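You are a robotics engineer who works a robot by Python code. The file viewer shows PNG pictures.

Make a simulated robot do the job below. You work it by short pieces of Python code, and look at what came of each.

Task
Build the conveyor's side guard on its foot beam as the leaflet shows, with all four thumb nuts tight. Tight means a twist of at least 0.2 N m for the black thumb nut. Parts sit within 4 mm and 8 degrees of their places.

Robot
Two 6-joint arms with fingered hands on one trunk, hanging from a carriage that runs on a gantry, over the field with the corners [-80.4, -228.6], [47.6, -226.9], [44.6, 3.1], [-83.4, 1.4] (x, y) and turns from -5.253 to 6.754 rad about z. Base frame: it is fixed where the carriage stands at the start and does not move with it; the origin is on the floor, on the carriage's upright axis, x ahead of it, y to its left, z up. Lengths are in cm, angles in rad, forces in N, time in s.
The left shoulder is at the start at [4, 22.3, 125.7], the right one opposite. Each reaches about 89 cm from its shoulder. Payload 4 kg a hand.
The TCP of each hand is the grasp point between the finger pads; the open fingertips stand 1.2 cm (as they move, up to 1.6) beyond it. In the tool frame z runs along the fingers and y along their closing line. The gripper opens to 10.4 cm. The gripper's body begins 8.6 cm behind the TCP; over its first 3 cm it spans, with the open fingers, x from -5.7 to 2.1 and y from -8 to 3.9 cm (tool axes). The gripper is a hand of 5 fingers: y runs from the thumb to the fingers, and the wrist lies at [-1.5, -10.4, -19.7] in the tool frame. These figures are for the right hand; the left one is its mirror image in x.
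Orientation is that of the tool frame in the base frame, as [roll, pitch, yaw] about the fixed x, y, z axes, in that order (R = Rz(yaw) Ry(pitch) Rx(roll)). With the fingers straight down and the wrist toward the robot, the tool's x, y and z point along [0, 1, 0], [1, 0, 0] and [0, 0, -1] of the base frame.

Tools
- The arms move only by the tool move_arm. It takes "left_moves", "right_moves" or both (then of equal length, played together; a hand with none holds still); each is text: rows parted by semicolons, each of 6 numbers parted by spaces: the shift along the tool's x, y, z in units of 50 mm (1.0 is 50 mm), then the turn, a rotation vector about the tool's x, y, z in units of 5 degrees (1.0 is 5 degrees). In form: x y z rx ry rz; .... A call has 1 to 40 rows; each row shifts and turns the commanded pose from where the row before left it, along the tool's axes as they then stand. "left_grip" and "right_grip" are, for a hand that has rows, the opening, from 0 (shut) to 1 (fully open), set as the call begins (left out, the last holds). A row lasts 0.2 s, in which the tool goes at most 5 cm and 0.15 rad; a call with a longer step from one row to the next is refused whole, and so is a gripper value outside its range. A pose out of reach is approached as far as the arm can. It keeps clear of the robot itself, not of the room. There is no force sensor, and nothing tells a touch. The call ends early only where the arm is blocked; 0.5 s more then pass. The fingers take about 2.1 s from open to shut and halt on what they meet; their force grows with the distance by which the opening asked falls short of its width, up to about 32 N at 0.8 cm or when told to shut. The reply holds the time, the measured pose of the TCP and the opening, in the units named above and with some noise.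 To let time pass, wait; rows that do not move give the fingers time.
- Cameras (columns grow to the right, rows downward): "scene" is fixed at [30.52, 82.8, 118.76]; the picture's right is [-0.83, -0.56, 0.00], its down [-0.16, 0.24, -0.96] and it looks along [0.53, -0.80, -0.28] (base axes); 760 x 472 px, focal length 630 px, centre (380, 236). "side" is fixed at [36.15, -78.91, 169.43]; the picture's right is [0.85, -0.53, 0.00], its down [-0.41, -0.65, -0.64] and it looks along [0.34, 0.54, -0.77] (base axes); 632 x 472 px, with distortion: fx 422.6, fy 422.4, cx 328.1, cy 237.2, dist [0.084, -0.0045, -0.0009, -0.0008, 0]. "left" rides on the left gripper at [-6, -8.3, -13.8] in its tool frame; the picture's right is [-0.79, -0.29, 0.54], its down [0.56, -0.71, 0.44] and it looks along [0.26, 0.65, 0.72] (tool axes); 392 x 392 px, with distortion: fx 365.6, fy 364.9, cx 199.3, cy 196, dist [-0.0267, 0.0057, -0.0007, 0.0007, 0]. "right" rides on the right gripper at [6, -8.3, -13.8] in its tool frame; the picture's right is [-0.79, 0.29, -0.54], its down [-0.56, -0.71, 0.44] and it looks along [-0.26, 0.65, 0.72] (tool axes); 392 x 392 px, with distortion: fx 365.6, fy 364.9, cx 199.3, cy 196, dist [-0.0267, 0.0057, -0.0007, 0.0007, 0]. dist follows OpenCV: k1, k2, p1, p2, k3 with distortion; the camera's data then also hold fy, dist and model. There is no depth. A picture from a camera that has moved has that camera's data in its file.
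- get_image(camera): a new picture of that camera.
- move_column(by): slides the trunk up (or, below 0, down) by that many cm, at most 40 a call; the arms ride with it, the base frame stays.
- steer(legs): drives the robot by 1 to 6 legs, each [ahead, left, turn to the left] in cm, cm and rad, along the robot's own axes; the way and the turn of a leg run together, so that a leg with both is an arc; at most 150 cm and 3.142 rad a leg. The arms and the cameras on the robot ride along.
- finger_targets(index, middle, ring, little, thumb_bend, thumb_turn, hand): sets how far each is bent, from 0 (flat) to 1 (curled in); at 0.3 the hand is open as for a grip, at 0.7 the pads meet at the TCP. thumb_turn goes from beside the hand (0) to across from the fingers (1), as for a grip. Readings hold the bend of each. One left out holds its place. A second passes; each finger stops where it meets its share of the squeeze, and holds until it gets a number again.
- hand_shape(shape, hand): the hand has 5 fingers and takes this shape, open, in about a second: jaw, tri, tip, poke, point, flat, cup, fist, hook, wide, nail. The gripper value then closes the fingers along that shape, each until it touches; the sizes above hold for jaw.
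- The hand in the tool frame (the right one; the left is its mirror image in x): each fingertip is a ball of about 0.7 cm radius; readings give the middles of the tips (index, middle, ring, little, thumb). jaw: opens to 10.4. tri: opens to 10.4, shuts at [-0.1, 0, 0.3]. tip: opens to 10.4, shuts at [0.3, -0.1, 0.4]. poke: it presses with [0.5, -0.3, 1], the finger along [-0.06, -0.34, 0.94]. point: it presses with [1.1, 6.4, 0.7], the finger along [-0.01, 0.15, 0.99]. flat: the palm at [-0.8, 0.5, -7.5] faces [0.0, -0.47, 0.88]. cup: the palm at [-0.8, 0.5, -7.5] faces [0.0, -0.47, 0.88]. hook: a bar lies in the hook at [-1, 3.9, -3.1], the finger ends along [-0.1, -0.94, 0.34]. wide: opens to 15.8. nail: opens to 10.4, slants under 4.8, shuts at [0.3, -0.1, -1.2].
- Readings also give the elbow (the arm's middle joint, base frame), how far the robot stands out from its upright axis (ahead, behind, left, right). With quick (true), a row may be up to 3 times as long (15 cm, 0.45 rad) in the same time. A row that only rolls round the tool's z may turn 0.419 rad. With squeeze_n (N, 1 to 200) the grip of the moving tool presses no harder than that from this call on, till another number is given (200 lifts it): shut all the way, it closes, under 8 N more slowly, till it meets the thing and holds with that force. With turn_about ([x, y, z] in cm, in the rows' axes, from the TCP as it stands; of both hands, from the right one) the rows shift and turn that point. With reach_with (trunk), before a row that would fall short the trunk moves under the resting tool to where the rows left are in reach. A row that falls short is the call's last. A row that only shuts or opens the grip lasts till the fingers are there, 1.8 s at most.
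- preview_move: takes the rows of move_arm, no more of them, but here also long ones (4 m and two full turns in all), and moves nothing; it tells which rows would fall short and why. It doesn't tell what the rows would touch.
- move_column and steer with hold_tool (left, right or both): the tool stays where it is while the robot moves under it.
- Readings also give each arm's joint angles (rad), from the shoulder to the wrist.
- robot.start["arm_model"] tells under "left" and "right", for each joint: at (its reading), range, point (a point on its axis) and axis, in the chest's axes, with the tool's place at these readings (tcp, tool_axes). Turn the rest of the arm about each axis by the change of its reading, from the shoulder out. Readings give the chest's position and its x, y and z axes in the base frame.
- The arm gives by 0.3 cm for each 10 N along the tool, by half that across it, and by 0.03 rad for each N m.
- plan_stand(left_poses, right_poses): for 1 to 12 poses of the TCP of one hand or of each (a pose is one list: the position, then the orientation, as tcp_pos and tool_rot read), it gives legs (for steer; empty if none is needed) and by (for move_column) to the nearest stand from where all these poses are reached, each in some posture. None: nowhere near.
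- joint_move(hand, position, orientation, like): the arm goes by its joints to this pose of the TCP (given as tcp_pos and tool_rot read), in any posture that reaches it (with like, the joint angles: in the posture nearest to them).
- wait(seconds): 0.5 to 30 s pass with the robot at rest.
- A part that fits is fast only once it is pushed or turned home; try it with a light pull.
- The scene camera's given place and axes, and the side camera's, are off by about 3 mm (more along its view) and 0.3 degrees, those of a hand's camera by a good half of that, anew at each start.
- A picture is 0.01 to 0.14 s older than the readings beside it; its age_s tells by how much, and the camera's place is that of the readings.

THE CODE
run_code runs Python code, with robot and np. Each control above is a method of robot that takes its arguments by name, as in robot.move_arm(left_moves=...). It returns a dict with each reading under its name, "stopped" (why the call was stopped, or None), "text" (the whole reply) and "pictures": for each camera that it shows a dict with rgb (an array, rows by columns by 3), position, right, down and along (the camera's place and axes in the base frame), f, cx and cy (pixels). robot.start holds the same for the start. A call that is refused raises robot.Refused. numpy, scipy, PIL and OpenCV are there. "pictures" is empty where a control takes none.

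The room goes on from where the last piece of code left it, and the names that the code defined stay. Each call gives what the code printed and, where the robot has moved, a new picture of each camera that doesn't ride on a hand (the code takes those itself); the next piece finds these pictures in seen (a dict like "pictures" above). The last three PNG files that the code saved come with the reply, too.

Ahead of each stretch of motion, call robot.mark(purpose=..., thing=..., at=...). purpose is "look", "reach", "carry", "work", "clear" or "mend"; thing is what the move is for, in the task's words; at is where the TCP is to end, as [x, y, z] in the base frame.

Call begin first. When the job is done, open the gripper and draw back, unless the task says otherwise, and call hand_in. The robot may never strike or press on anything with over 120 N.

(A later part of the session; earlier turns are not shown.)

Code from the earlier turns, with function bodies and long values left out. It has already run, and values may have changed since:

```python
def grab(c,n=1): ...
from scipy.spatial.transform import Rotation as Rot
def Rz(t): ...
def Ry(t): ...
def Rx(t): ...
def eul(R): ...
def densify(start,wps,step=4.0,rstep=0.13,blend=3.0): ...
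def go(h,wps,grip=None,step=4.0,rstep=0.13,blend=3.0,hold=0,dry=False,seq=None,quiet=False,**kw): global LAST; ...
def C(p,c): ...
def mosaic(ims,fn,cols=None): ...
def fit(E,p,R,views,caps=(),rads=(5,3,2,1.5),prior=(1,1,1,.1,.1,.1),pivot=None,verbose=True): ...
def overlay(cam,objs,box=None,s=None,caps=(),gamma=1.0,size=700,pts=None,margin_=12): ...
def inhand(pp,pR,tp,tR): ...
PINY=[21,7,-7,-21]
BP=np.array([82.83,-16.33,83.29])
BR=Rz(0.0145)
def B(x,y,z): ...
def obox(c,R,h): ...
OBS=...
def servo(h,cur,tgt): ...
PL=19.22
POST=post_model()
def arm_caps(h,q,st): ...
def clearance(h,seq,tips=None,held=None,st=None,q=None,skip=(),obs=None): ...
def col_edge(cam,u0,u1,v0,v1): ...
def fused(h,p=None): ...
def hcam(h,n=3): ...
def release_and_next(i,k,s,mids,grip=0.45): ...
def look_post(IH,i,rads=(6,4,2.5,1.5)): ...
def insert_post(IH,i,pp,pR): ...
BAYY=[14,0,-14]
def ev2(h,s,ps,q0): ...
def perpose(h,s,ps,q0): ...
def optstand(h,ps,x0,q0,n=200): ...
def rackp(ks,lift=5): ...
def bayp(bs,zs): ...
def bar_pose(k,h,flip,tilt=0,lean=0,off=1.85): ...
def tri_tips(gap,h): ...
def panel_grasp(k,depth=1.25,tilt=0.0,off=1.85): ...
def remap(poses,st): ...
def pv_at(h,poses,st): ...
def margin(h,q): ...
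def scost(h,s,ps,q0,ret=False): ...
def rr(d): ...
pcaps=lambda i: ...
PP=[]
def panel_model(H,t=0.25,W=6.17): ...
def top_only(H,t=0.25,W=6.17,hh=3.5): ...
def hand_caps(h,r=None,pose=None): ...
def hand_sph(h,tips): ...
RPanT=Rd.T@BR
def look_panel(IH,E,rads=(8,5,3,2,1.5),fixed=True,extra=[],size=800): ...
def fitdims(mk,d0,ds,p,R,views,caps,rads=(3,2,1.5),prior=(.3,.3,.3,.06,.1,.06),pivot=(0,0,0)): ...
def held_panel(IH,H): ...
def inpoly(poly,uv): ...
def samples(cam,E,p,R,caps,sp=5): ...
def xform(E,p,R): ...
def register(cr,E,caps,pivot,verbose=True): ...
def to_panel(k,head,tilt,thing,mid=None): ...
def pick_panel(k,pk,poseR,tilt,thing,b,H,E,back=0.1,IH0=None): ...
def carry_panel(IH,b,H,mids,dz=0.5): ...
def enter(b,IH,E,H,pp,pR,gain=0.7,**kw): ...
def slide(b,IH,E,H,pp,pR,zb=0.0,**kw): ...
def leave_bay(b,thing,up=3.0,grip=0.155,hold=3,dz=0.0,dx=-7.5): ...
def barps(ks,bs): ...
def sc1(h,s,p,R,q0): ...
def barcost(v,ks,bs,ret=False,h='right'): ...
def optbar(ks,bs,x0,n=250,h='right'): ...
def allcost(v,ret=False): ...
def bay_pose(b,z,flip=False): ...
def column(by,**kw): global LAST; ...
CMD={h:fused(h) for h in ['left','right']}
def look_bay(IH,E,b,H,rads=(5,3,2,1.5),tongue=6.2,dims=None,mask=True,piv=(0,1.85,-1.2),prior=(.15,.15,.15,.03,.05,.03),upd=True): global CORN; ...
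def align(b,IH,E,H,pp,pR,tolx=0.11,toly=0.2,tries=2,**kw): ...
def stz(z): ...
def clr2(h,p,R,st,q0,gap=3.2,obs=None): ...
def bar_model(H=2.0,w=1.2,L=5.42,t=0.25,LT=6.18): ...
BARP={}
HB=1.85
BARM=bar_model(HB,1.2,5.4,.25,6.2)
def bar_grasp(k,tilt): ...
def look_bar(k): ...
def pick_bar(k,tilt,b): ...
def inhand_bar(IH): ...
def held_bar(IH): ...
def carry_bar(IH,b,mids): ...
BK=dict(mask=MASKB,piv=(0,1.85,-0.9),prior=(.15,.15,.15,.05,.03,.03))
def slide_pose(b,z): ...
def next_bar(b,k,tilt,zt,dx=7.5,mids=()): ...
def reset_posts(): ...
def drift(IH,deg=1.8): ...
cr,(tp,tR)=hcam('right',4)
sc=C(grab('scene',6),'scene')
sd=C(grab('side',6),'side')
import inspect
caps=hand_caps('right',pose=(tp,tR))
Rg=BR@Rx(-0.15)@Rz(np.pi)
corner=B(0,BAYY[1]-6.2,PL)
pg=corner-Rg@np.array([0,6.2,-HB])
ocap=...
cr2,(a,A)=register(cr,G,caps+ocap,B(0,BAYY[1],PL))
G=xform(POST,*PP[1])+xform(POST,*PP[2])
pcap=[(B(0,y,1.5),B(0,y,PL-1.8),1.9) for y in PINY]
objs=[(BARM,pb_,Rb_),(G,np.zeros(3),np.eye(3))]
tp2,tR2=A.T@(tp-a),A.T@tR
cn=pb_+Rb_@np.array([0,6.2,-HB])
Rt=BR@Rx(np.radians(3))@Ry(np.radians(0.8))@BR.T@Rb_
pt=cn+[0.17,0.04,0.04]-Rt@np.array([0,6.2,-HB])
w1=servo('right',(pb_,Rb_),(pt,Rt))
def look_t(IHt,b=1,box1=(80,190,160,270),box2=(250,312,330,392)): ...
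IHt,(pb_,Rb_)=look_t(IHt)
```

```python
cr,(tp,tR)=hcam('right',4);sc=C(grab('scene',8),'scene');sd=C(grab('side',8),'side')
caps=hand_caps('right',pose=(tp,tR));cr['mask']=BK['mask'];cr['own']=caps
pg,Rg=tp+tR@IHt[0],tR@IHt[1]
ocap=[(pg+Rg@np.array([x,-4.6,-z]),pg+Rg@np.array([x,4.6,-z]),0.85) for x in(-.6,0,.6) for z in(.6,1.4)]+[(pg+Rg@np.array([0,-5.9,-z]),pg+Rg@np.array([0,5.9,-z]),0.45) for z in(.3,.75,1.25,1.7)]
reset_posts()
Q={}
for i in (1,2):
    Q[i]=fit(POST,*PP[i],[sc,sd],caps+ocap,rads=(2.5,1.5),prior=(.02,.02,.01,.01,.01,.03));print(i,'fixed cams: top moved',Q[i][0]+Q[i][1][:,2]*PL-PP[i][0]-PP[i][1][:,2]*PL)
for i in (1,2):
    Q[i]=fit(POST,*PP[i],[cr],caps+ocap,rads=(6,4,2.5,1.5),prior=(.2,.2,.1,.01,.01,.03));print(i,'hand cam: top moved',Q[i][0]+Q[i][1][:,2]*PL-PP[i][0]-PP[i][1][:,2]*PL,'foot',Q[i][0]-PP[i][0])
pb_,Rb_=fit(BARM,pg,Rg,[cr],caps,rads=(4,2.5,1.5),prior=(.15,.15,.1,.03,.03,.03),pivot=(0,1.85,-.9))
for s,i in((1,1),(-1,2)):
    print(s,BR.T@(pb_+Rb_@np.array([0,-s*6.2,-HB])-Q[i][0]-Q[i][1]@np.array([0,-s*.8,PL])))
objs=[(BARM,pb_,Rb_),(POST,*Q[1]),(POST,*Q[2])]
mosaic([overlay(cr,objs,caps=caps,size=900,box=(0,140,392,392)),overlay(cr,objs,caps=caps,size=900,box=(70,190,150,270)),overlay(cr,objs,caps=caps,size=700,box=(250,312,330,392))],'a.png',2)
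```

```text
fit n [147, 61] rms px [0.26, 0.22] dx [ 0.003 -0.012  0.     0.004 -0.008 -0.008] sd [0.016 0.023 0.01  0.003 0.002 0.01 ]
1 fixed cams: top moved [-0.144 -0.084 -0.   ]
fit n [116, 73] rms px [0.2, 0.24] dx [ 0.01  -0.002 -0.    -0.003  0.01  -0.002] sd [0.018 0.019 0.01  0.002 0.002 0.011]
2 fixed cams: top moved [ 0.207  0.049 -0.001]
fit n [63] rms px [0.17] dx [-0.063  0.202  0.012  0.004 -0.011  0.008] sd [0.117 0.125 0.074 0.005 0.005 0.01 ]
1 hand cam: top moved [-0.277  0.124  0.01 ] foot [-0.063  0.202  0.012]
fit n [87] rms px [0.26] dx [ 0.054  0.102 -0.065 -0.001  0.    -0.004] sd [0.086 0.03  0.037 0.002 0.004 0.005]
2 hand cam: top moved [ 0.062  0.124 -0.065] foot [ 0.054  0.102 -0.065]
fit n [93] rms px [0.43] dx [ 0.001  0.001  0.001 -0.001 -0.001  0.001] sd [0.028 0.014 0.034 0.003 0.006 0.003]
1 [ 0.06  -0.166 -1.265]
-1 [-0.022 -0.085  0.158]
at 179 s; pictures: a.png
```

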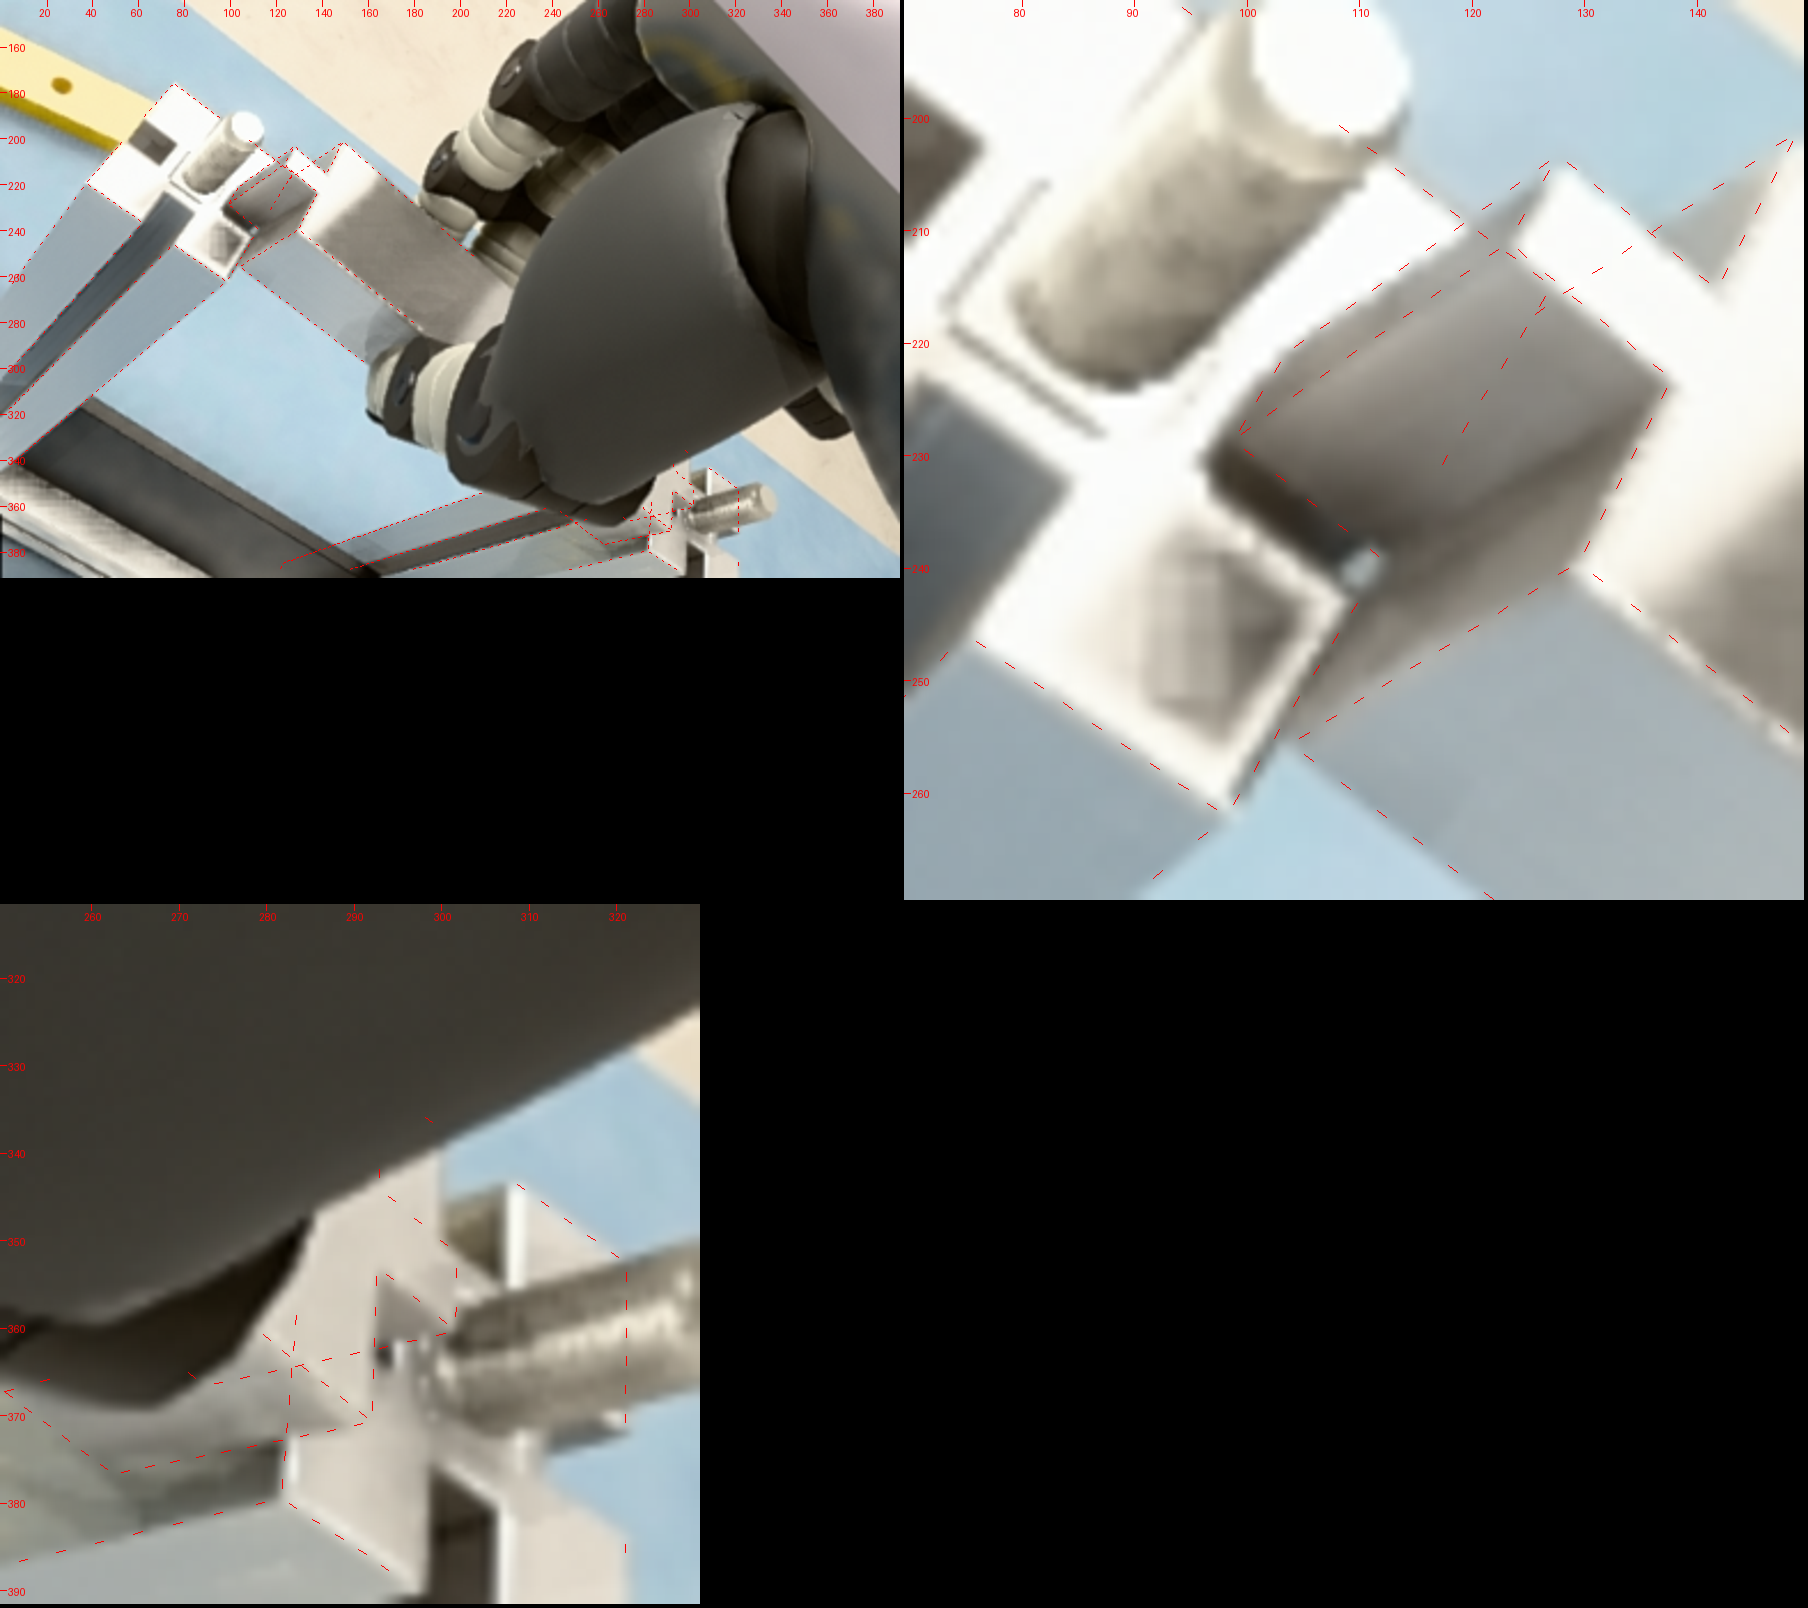

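```python
def look_t(IHt,b=1,box1=(70,190,150,270),box2=(250,312,330,392),rads=(5,3,2,1.5)):
    cr,(tp,tR)=hcam('right',4);sc=C(grab('scene',6),'scene');sd=C(grab('side',6),'side')
    caps=hand_caps('right',pose=(tp,tR));cr['mask']=BK['mask'];cr['own']=caps
    pg,Rg=tp+tR@IHt[0],tR@IHt[1]
    ocap=[(pg+Rg@np.array([x,-4.6,-z]),pg+Rg@np.array([x,4.6,-z]),0.85) for x in(-.6,0,.6) for z in(.6,1.4)]+[(pg+Rg@np.array([0,-5.9,-z]),pg+Rg@np.array([0,5.9,-z]),0.45) for z in(.3,.75,1.25,1.7)]
    reset_posts();Q={}
    for i in (b,b+1):
        Q[i]=fit(POST,*PP[i],[sc,sd],caps+ocap,rads=(2.5,1.5),prior=(.02,.02,.01,.01,.01,.03),verbose=False);print(i,'fixed cams: top moved',Q[i][0]+Q[i][1][:,2]*PL-PP[i][0]-PP[i][1][:,2]*PL)
        Q[i]=fit(POST,*Q[i],[cr],caps+ocap,rads=(6,4,2.5,1.5),prior=(.2,.2,.1,.004,.004,.03),verbose=False)
    pb_,Rb_=fit(BARM,pg,Rg,[cr],caps,rads=rads,prior=(.15,.15,.1,.03,.03,.03),pivot=(0,1.85,-.9))
    print(np.degrees(Rot.from_matrix(BR.T@Rb_@Rz(np.pi)).as_rotvec()))
    global CORN;CORN=np.array([BR.T@(pb_+Rb_@np.array([0,-s*6.2,-HB])-Q[i][0]-Q[i][1]@np.array([0,-s*.8,PL])) for s,i in((1,b),(-1,b+1))]);print(CORN)
    objs=[(BARM,pb_,Rb_),(POST,*Q[b]),(POST,*Q[b+1])]
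    mosaic([overlay(cr,objs,caps=caps,size=700,box=(0,140,392,392)),overlay(cr,objs,caps=caps,size=600,box=box1),overlay(cr,objs,caps=caps,size=600,box=box2)],'a.png',3)
    IHt=inhand(pb_,Rb_,tp,tR);print(IHt[0],np.degrees(Rot.from_matrix(IHt[1]@RPanT.T).as_rotvec()))
    return IHt,(pb_,Rb_)
go('right',[(CMD['right'][0]+[0.15,0,-0.04],CMD['right'][1])],step=0.1,hold=1)
IHt,(pb_,Rb_)=look_t(IHt)
```

```text
check right rows 3 margin 0.59 err 0.00 maxdq 0.01 elbow z 133 qend [-0.37  0.88  0.    1.89  1.59 -1.41 -1.71]
right t 179.9 at [ 83.04 -17.95 103.69] err [-0.07  0.18  0.14] rot err [-0.006  0.001 -0.003] gap 1.32 bend [0.64, 0.64, 1.0, 1.0, 0.61, 1.0] chest z 154.63
1 fixed cams: top moved [ 0.031 -0.128 -0.001]
2 fixed cams: top moved [ 0.223 -0.025 -0.001]
fit n [88] rms px [0.45] dx [ 0.01   0.003  0.014 -0.003  0.015  0.   ] sd [0.028 0.013 0.034 0.003 0.007 0.003]
[-6.278 -1.164  1.327]
[[ 0.027 -0.154 -1.29 ]
 [ 0.105 -0.012  0.144]]
[-1.924  0.079 -0.048] [7.983 8.896 1.425]
at 180 s; pictures: scene, side, a.png
```

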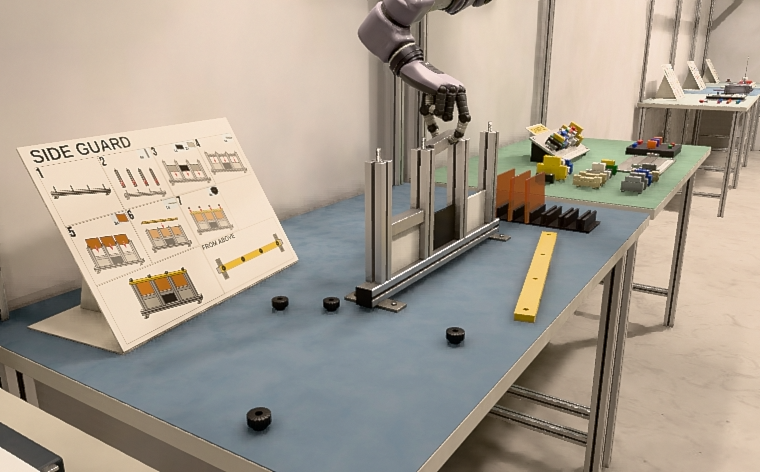

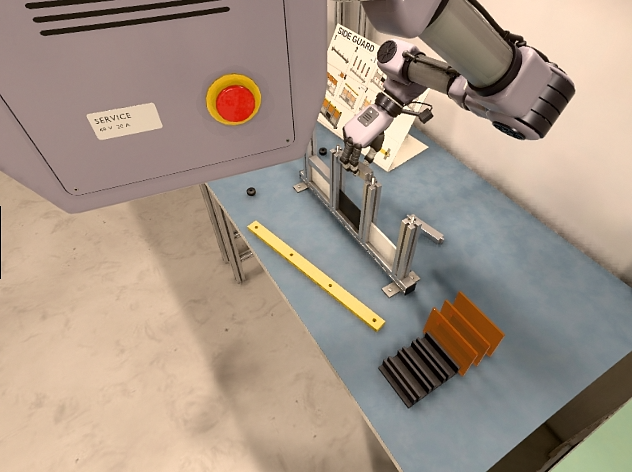

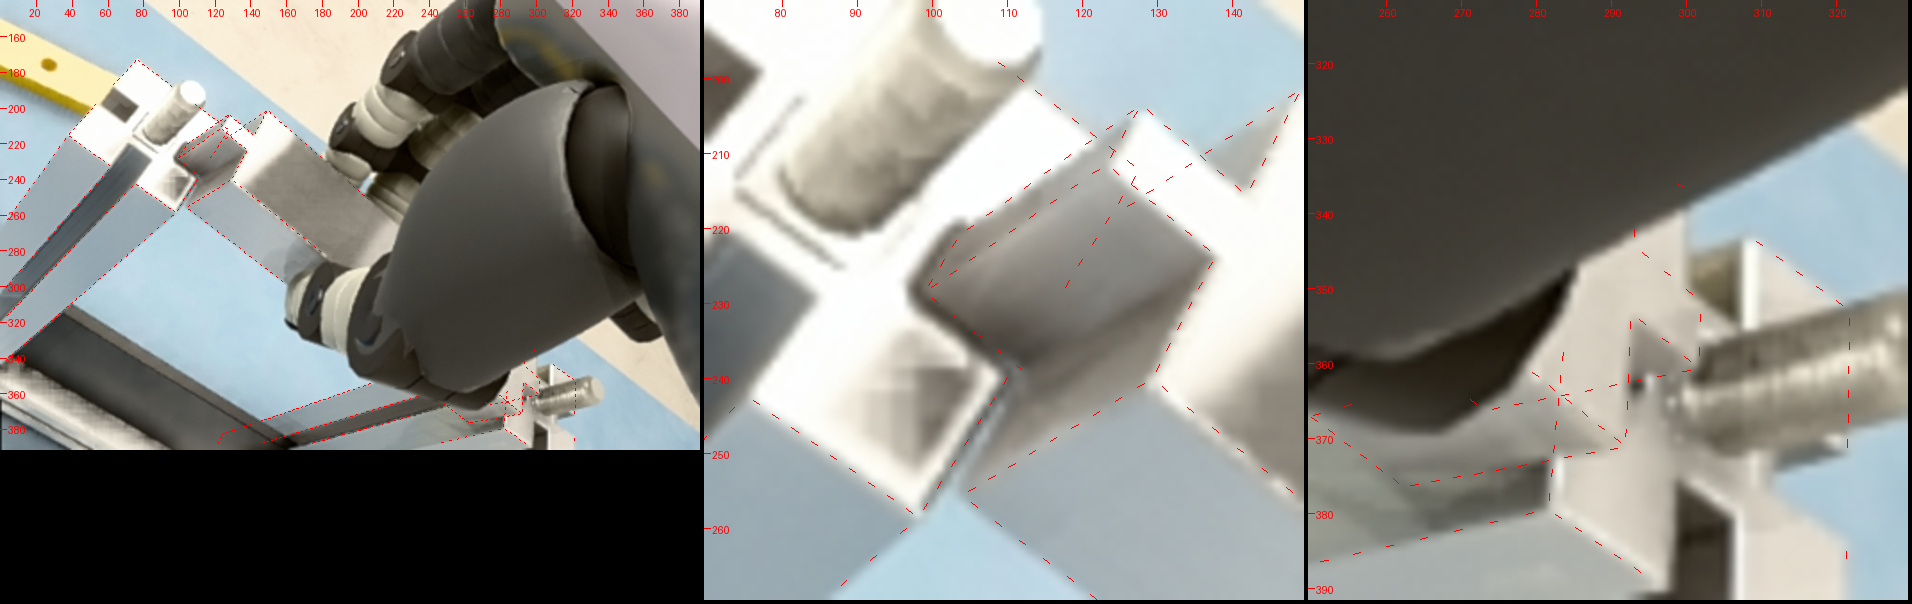

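```python
robot.mark(purpose='carry',thing='cross bar',at=B(0,BAYY[1]-1.85,8.6).tolist())
p0_,R0_=CMD['right']
go('right',None,seq=[(p0_+[0,0.07,-0.15],R0_),(p0_+[0,0.13,-0.35],R0_),(p0_+[0,0.13,-0.65],R0_)])
IHt,(pb_,Rb_)=look_t(IHt)
```

```text
check right rows 3 margin 0.57 err 0.00 maxdq 0.01 elbow z 132 qend [-0.35  0.85  0.    1.87  1.57 -1.43 -1.72]
right t 181.0 at [ 83.08 -18.02 102.92] err [-0.03 -0.02  0.02] rot err [-0.004  0.005 -0.006] gap 1.31 bend [0.64, 0.64, 1.0, 1.0, 0.62, 1.0] chest z 154.62
1 fixed cams: top moved [ 0.094  0.125 -0.002]
2 fixed cams: top moved [ 0.308 -0.002 -0.003]
fit n [86] rms px [0.42] dx [-0.007 -0.011  0.023 -0.008  0.005 -0.003] sd [0.028 0.014 0.034 0.003 0.007 0.003]
[-6.536 -0.712  1.089]
[[ 0.072 -0.214 -2.114]
 [ 0.06   0.053 -0.597]]
[-1.919  0.077 -0.056] [7.695 9.351 1.642]
at 181 s; pictures: scene, side, a.png
```

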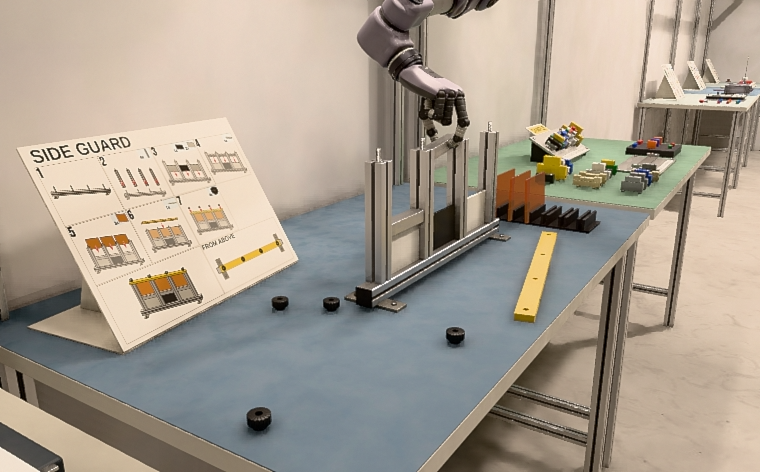

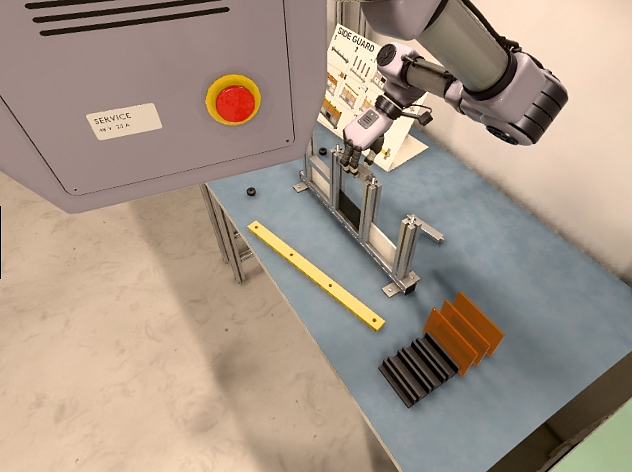

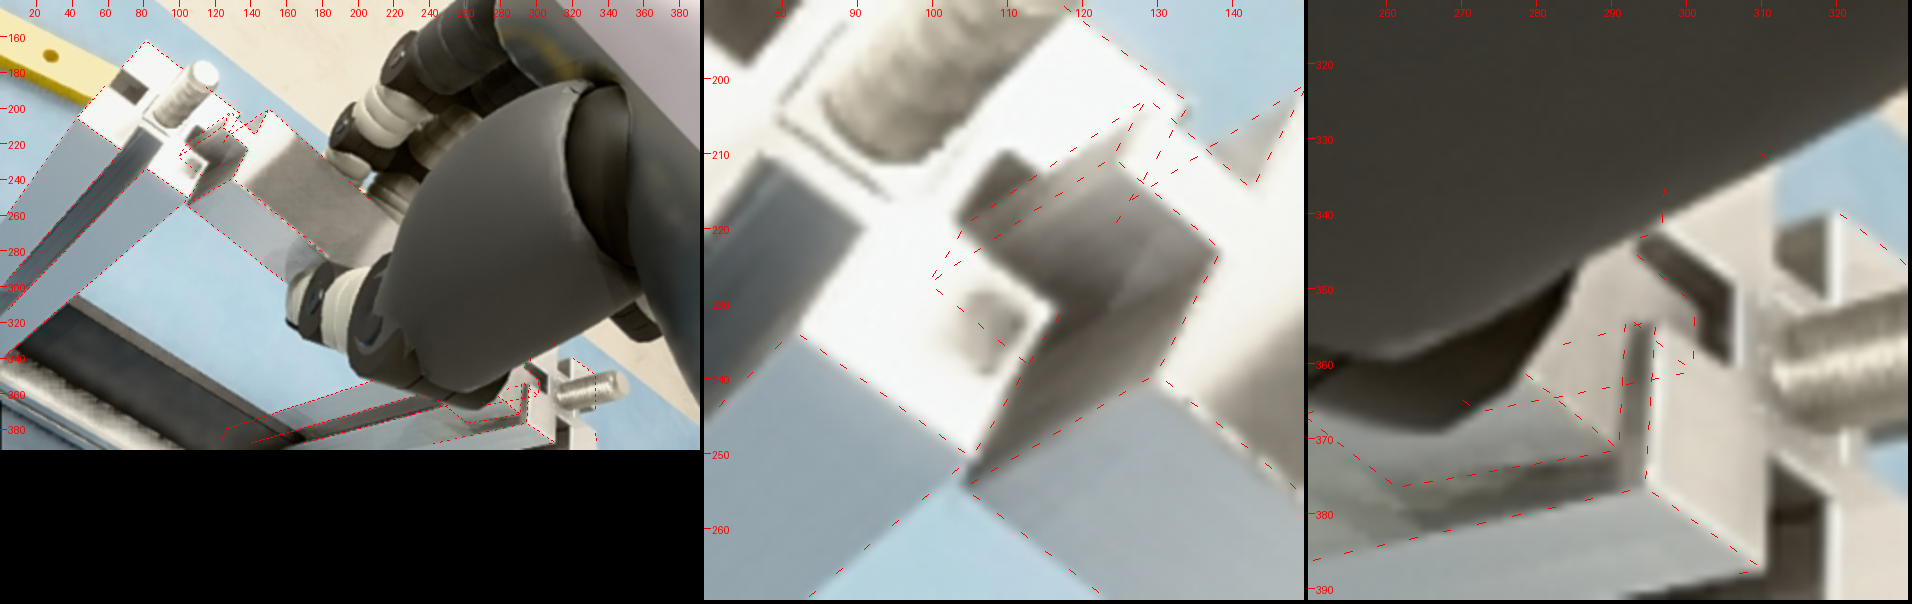

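```python
cen=pb_+Rb_@np.array([0,0,-HB/2])
Rt=Rz(np.radians(-1.0))@Rb_
def at_(dz,f=1): 
    c=cen+np.array([-0.27*f,-0.06*f,-dz]);return servo('right',(pb_,Rb_),(c-Rt@np.array([0,0,-HB/2]),Rt))
wps=[(*at_(1.5,0.7),0.9),(*at_(9.2),1.6),(*at_(10.85),0.45)]
seq=densify(CMD['right'],wps,blend=0.01)
w,dq,cl,q=clearance('right',seq,skip=['low1','bar1']);print(w,dq,cl)
if min(cl)[0]>0.25:
    go('right',None,seq=seq)
    IHl=(np.array([-1.88,0.05,-0.36]),Rot.from_rotvec(np.radians([7.5,3.0,1.6])).as_matrix()@RPanT)
    reset_posts()
    IH,(pp,pR),(tp,tR),V=look_bay(IHl,BARM,1,HB,upd=False,rads=(7,4,2.5,1.5),**BK)
    print([BR.T@(pp+pR@np.array([0,s*6.2,-HB])-BP) for s in(-1,1)])
```

```text
0.4849610850219592 0.06038723799319712 [(2.08, 'P2', 0), (2.01, 'P2', 1), (1.81, 'P2', 2), (1.37, 'P2', 3), (1.01, 'P2', 4), (0.77, 'P2', 5), (0.66, 'P2', 6), (0.66, 'P2', 7), (0.66, 'P2', 8), (0.66, 'P2', 9), (0.66, 'P2', 10)]
check right rows 11 margin 0.48 err 0.00 maxdq 0.06 elbow z 125 qend [-0.19  0.55  0.    1.48  1.31 -1.52 -1.99]
right t 183.7 at [ 82.76 -18.07  92.  ] err [-0.05  0.   -0.05] rot err [ 0.003 -0.002  0.002] gap 1.33 bend [0.64, 0.65, 1.0, 1.0, 0.61, 1.0] chest z 154.63
fit n [247] rms px [0.16] dx [-0.129  0.07  -0.067  0.002 -0.002 -0.015] sd [0.014 0.004 0.016 0.    0.001 0.001]
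fit n [53, 10, 9] rms px [0.45, 0.41, 0.37] dx [ 0.039 -0.114 -0.04  -0.005 -0.011 -0.   ] sd [0.024 0.017 0.03  0.005 0.007 0.003]
in hand [-1.767  0.022 -0.318] [8.116 3.334 1.627]
+y lower corner rel slot [ -0.16   -0.041 -11.862]
-y lower corner rel slot [  0.055  -0.039 -11.794]
tilt [-0.304 -1.166  0.998]
[array([-0.15 ,  6.119,  7.358]), array([ 0.065, -6.279,  7.426])]
at 184 s; pictures: scene, side, a.png
```

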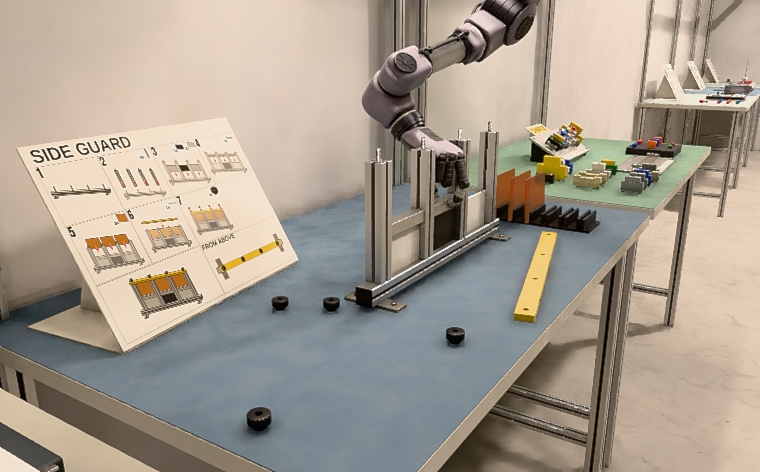

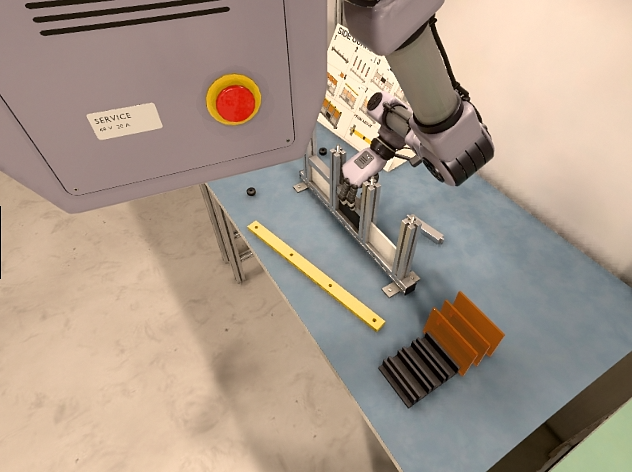

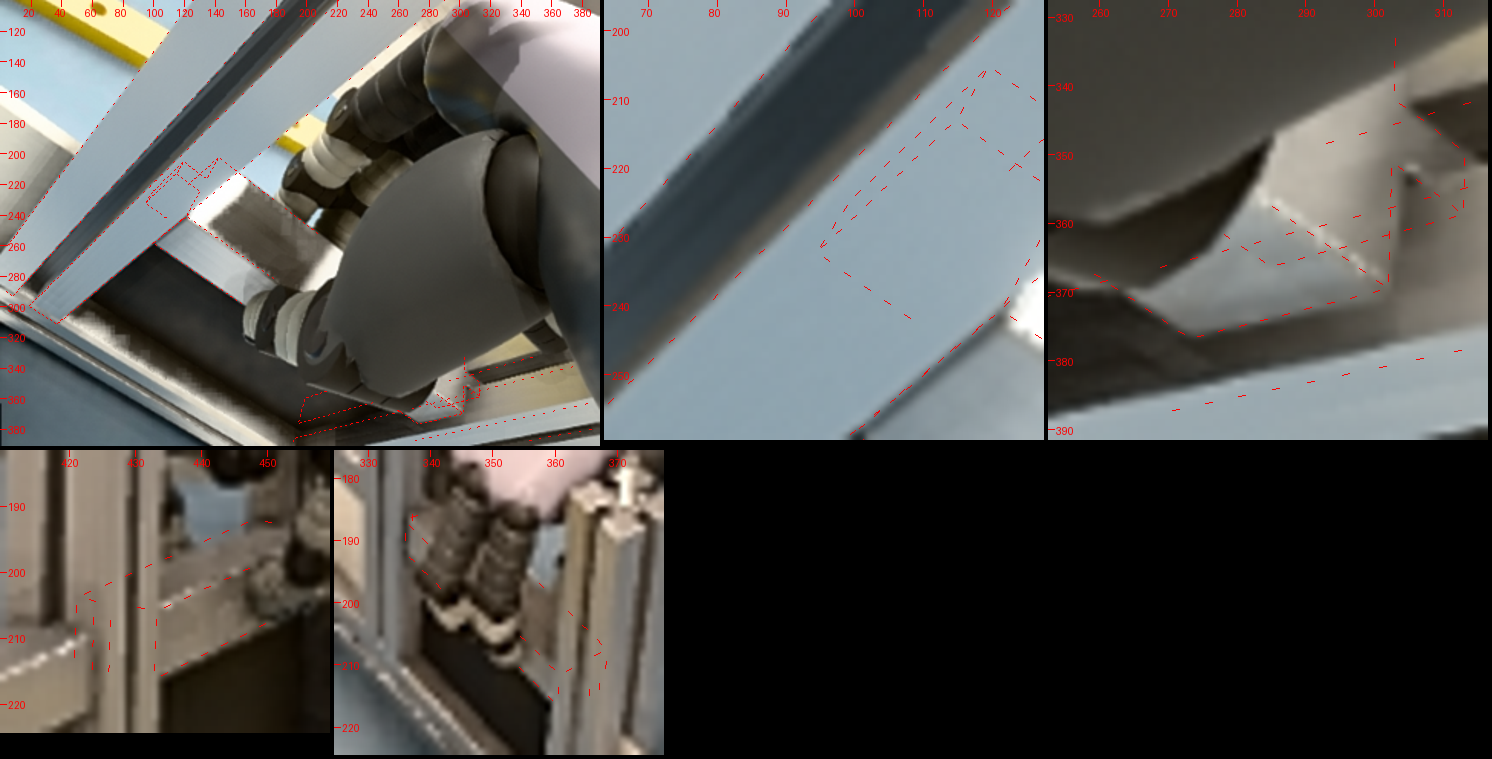

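```python
OBS['bar1']=obox(B(0,BAYY[1],8.15),BR,(1.2,5.4,.95))
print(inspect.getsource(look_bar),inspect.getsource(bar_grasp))
next_bar(1,'3',-0.03,146)
```

```text
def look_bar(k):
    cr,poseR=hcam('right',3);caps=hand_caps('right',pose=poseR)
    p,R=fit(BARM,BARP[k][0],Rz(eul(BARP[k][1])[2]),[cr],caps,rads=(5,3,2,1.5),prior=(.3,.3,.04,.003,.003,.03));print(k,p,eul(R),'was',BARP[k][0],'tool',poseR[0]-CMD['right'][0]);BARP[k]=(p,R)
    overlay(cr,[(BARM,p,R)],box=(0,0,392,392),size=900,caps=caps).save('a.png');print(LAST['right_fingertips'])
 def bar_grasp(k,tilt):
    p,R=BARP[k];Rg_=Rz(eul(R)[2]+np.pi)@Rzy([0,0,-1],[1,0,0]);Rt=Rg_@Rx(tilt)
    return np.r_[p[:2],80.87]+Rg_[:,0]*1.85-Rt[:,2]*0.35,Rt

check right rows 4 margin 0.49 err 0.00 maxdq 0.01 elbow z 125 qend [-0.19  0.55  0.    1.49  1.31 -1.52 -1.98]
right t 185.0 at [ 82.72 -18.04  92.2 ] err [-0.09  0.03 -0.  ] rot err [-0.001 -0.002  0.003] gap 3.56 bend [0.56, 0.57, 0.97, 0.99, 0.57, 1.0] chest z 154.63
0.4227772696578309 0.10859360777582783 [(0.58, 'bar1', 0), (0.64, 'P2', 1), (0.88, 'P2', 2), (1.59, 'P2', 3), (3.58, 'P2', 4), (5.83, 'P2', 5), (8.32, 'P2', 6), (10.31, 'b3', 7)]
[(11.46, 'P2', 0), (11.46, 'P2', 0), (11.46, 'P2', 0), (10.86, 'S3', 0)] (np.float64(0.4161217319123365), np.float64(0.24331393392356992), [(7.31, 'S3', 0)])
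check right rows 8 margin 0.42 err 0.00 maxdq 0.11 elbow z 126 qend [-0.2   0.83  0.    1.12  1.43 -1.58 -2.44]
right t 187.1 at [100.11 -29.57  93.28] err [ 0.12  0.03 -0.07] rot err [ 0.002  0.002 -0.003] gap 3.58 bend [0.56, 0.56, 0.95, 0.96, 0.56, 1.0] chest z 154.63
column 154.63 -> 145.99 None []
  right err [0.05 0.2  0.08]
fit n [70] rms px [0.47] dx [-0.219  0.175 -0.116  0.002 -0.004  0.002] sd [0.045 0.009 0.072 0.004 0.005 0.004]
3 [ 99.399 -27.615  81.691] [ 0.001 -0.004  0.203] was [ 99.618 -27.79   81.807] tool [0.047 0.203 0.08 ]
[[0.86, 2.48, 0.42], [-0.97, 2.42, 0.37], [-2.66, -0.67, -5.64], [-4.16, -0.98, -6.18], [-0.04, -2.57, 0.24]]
at 189 s; pictures: scene, side, a.png
```

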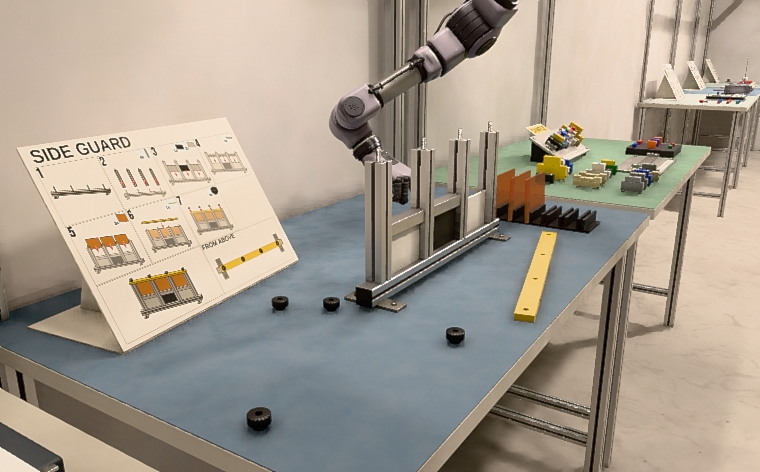

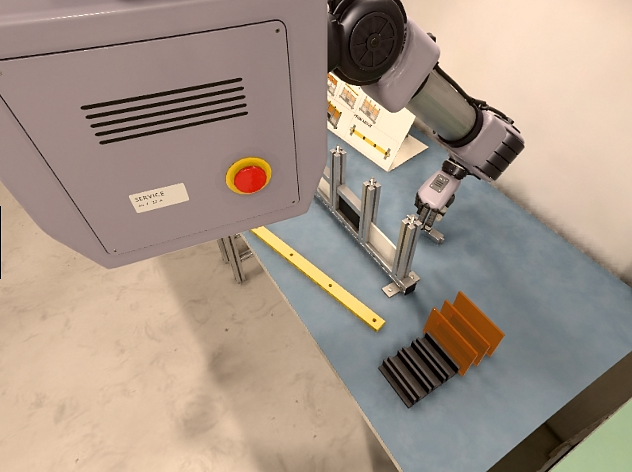

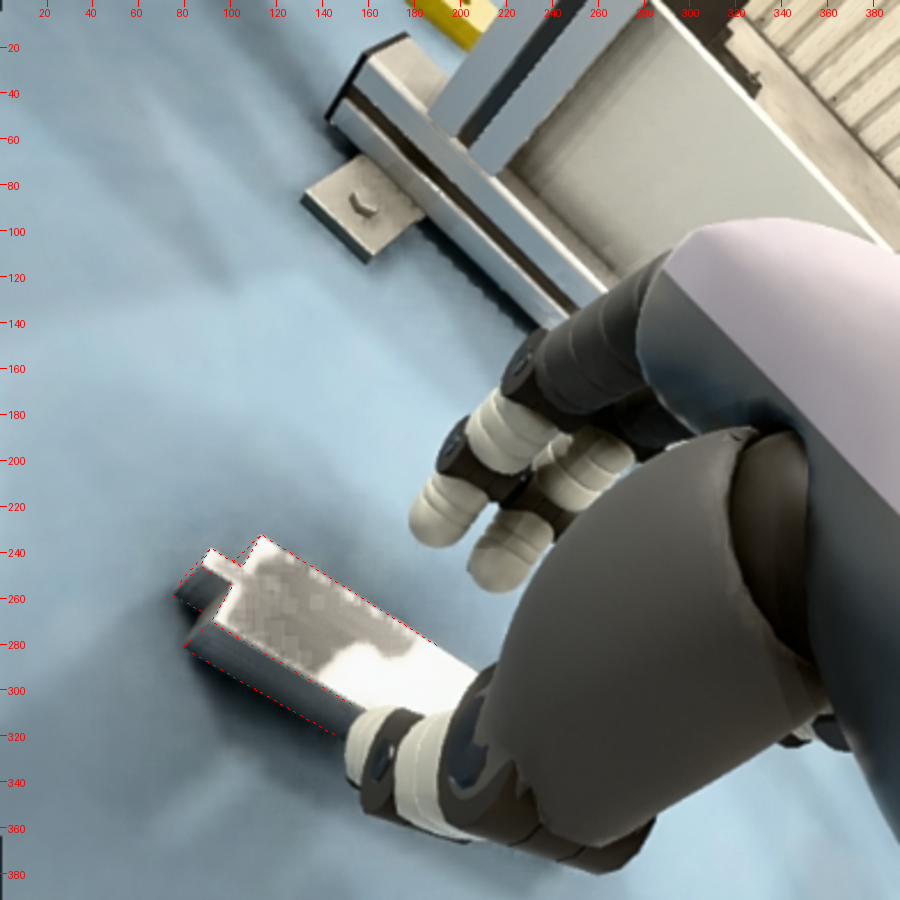

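```python
BARP['3']=(BARP['3'][0]+[0.1,0,0],BARP['3'][1])
IH=pick_bar('3',-0.03,2)
reset_posts()
```

```text
0.4179705242235212 [(7.33, 'S3', 0)]
check right rows 4 margin 0.42 err 0.00 maxdq 0.07 elbow z 120 qend [-0.06  0.73  0.    0.89  1.29 -1.59 -2.57]
right t 190.0 at [100.14 -29.25  81.3 ] err [0.2  0.26 0.08] rot err [ 0.002 -0.     0.002] gap 3.58 bend [0.56, 0.56, 0.95, 0.96, 0.56, 1.0] chest z 146.0
check right rows 4 margin 0.42 err 0.00 maxdq 0.01 elbow z 120 qend [-0.06  0.73  0.    0.89  1.29 -1.59 -2.57]
right t 191.9 at [100.   -29.43  81.21] err [ 0.07  0.08 -0.01] rot err [-0.     0.003  0.003] gap 1.74 bend [0.63, 0.63, 1.0, 1.0, 0.63, 1.0] chest z 145.99
[[0.73, 1.72, 0.38], [-0.98, 1.8, 0.35], [-2.68, -0.66, -6.28], [-4.18, -0.97, -6.82], [-0.16, -1.53, 0.19]]
check right rows 3 margin 0.42 err 0.00 maxdq 0.15 elbow z 121 qend [-0.23  0.85  0.    1.16  1.45 -1.58 -2.42]
right t 193.0 at [100.04 -29.38  85.22] err [0.11 0.13 0.01] rot err [-0.001  0.     0.003] gap 1.71 bend [0.63, 0.63, 1.0, 1.0, 0.63, 1.0] chest z 145.99
fit n [68, 6] rms px [0.59, 0.46] dx [-0.183 -0.084 -0.032  0.03  -0.049 -0.01 ] sd [0.032 0.009 0.044 0.005 0.008 0.004]
in hand [-1.787  0.227 -0.446] [ 4.828 -1.128  0.581] [[0.73, 1.72, 0.38], [-0.98, 1.8, 0.35], [-2.71, -0.48, -6.64], [-4.34, -0.67, -7.14], [-0.16, -1.53, 0.19]]
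at 193 s; pictures: scene, side, a.png
```

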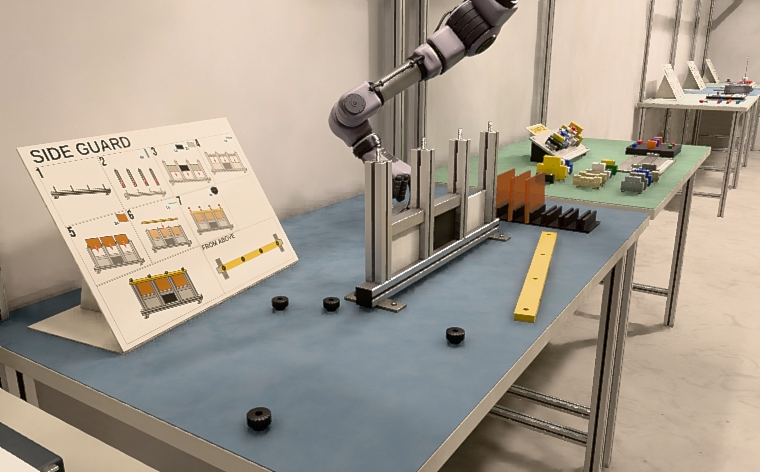

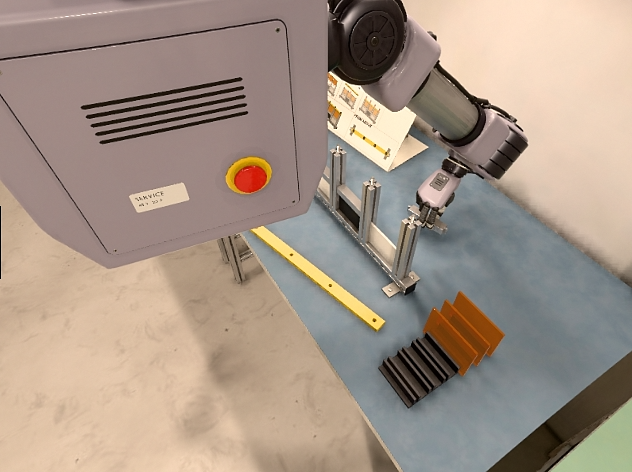

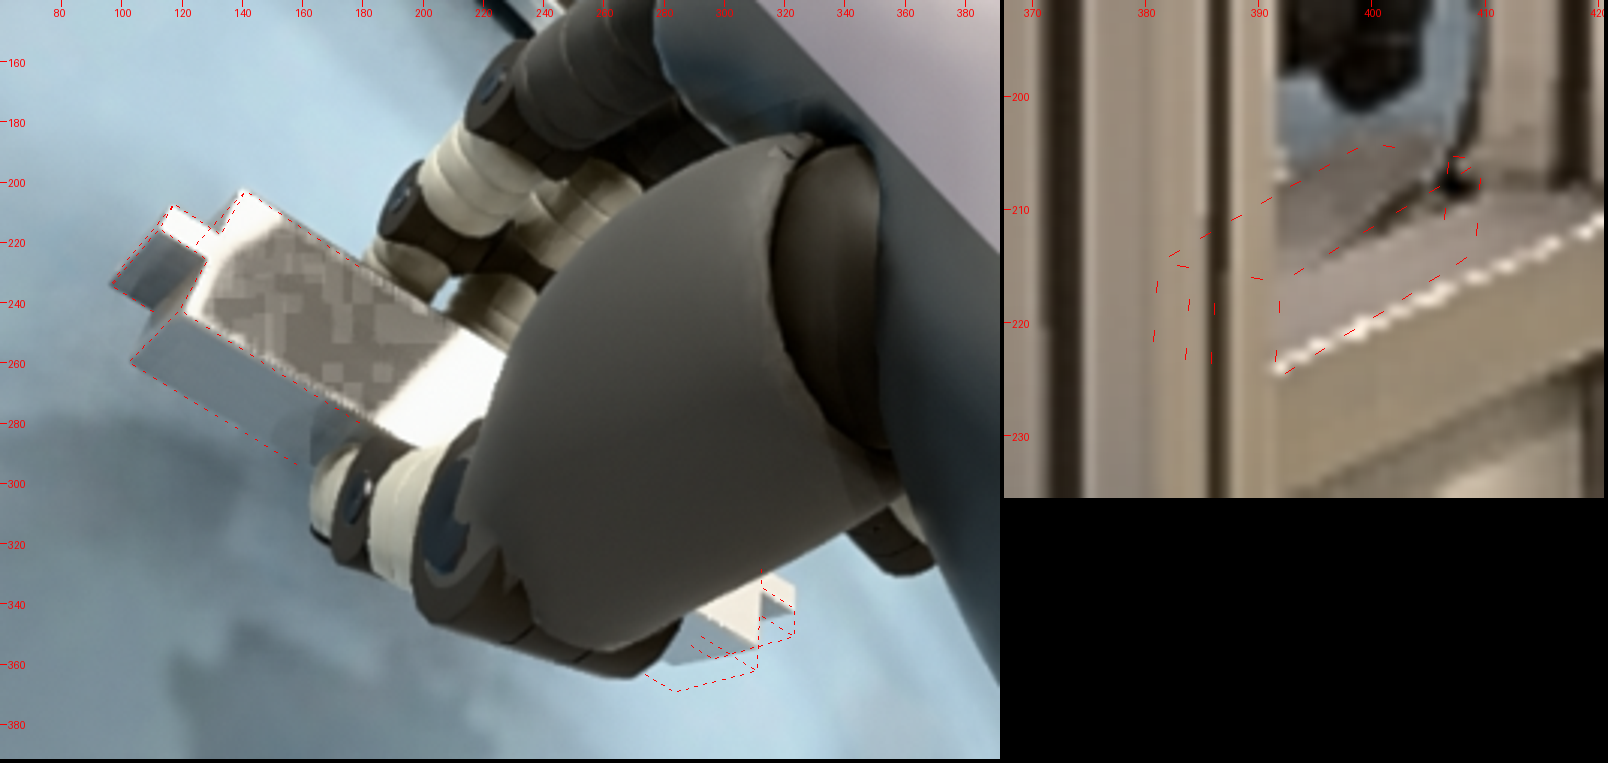

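```python
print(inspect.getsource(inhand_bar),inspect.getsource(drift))
best=None
for yw in(-3,):
    R_=Rz(np.radians(yw))@IH[1];e=IH[0]+IH[1]@np.array([0,5,0])
    if e[0]<0: e=IH[0]+IH[1]@np.array([0,-5,0])
    IH2=inhand_bar((e+Rz(np.radians(yw))@(IH[0]-e),R_))
```

```text
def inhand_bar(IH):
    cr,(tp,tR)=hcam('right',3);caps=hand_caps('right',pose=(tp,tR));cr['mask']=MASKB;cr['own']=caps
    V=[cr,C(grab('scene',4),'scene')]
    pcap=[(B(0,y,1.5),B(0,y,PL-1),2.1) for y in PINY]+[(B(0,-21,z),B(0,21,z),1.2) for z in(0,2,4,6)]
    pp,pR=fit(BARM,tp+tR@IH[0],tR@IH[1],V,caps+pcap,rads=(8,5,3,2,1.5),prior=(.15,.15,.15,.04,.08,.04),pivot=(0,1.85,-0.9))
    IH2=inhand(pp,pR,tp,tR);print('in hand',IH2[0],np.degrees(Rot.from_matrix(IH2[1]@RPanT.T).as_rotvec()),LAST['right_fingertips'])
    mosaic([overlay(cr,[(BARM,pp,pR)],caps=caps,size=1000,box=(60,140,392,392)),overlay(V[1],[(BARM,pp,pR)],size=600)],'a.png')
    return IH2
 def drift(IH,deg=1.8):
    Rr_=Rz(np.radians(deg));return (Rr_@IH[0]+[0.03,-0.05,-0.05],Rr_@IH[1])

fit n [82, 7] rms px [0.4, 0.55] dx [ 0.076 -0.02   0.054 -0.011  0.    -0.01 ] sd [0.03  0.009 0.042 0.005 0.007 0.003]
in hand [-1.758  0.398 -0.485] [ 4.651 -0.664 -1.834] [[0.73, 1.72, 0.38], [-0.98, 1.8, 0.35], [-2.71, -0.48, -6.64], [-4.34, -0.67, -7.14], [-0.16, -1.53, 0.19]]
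at 193 s; pictures: a.png
```

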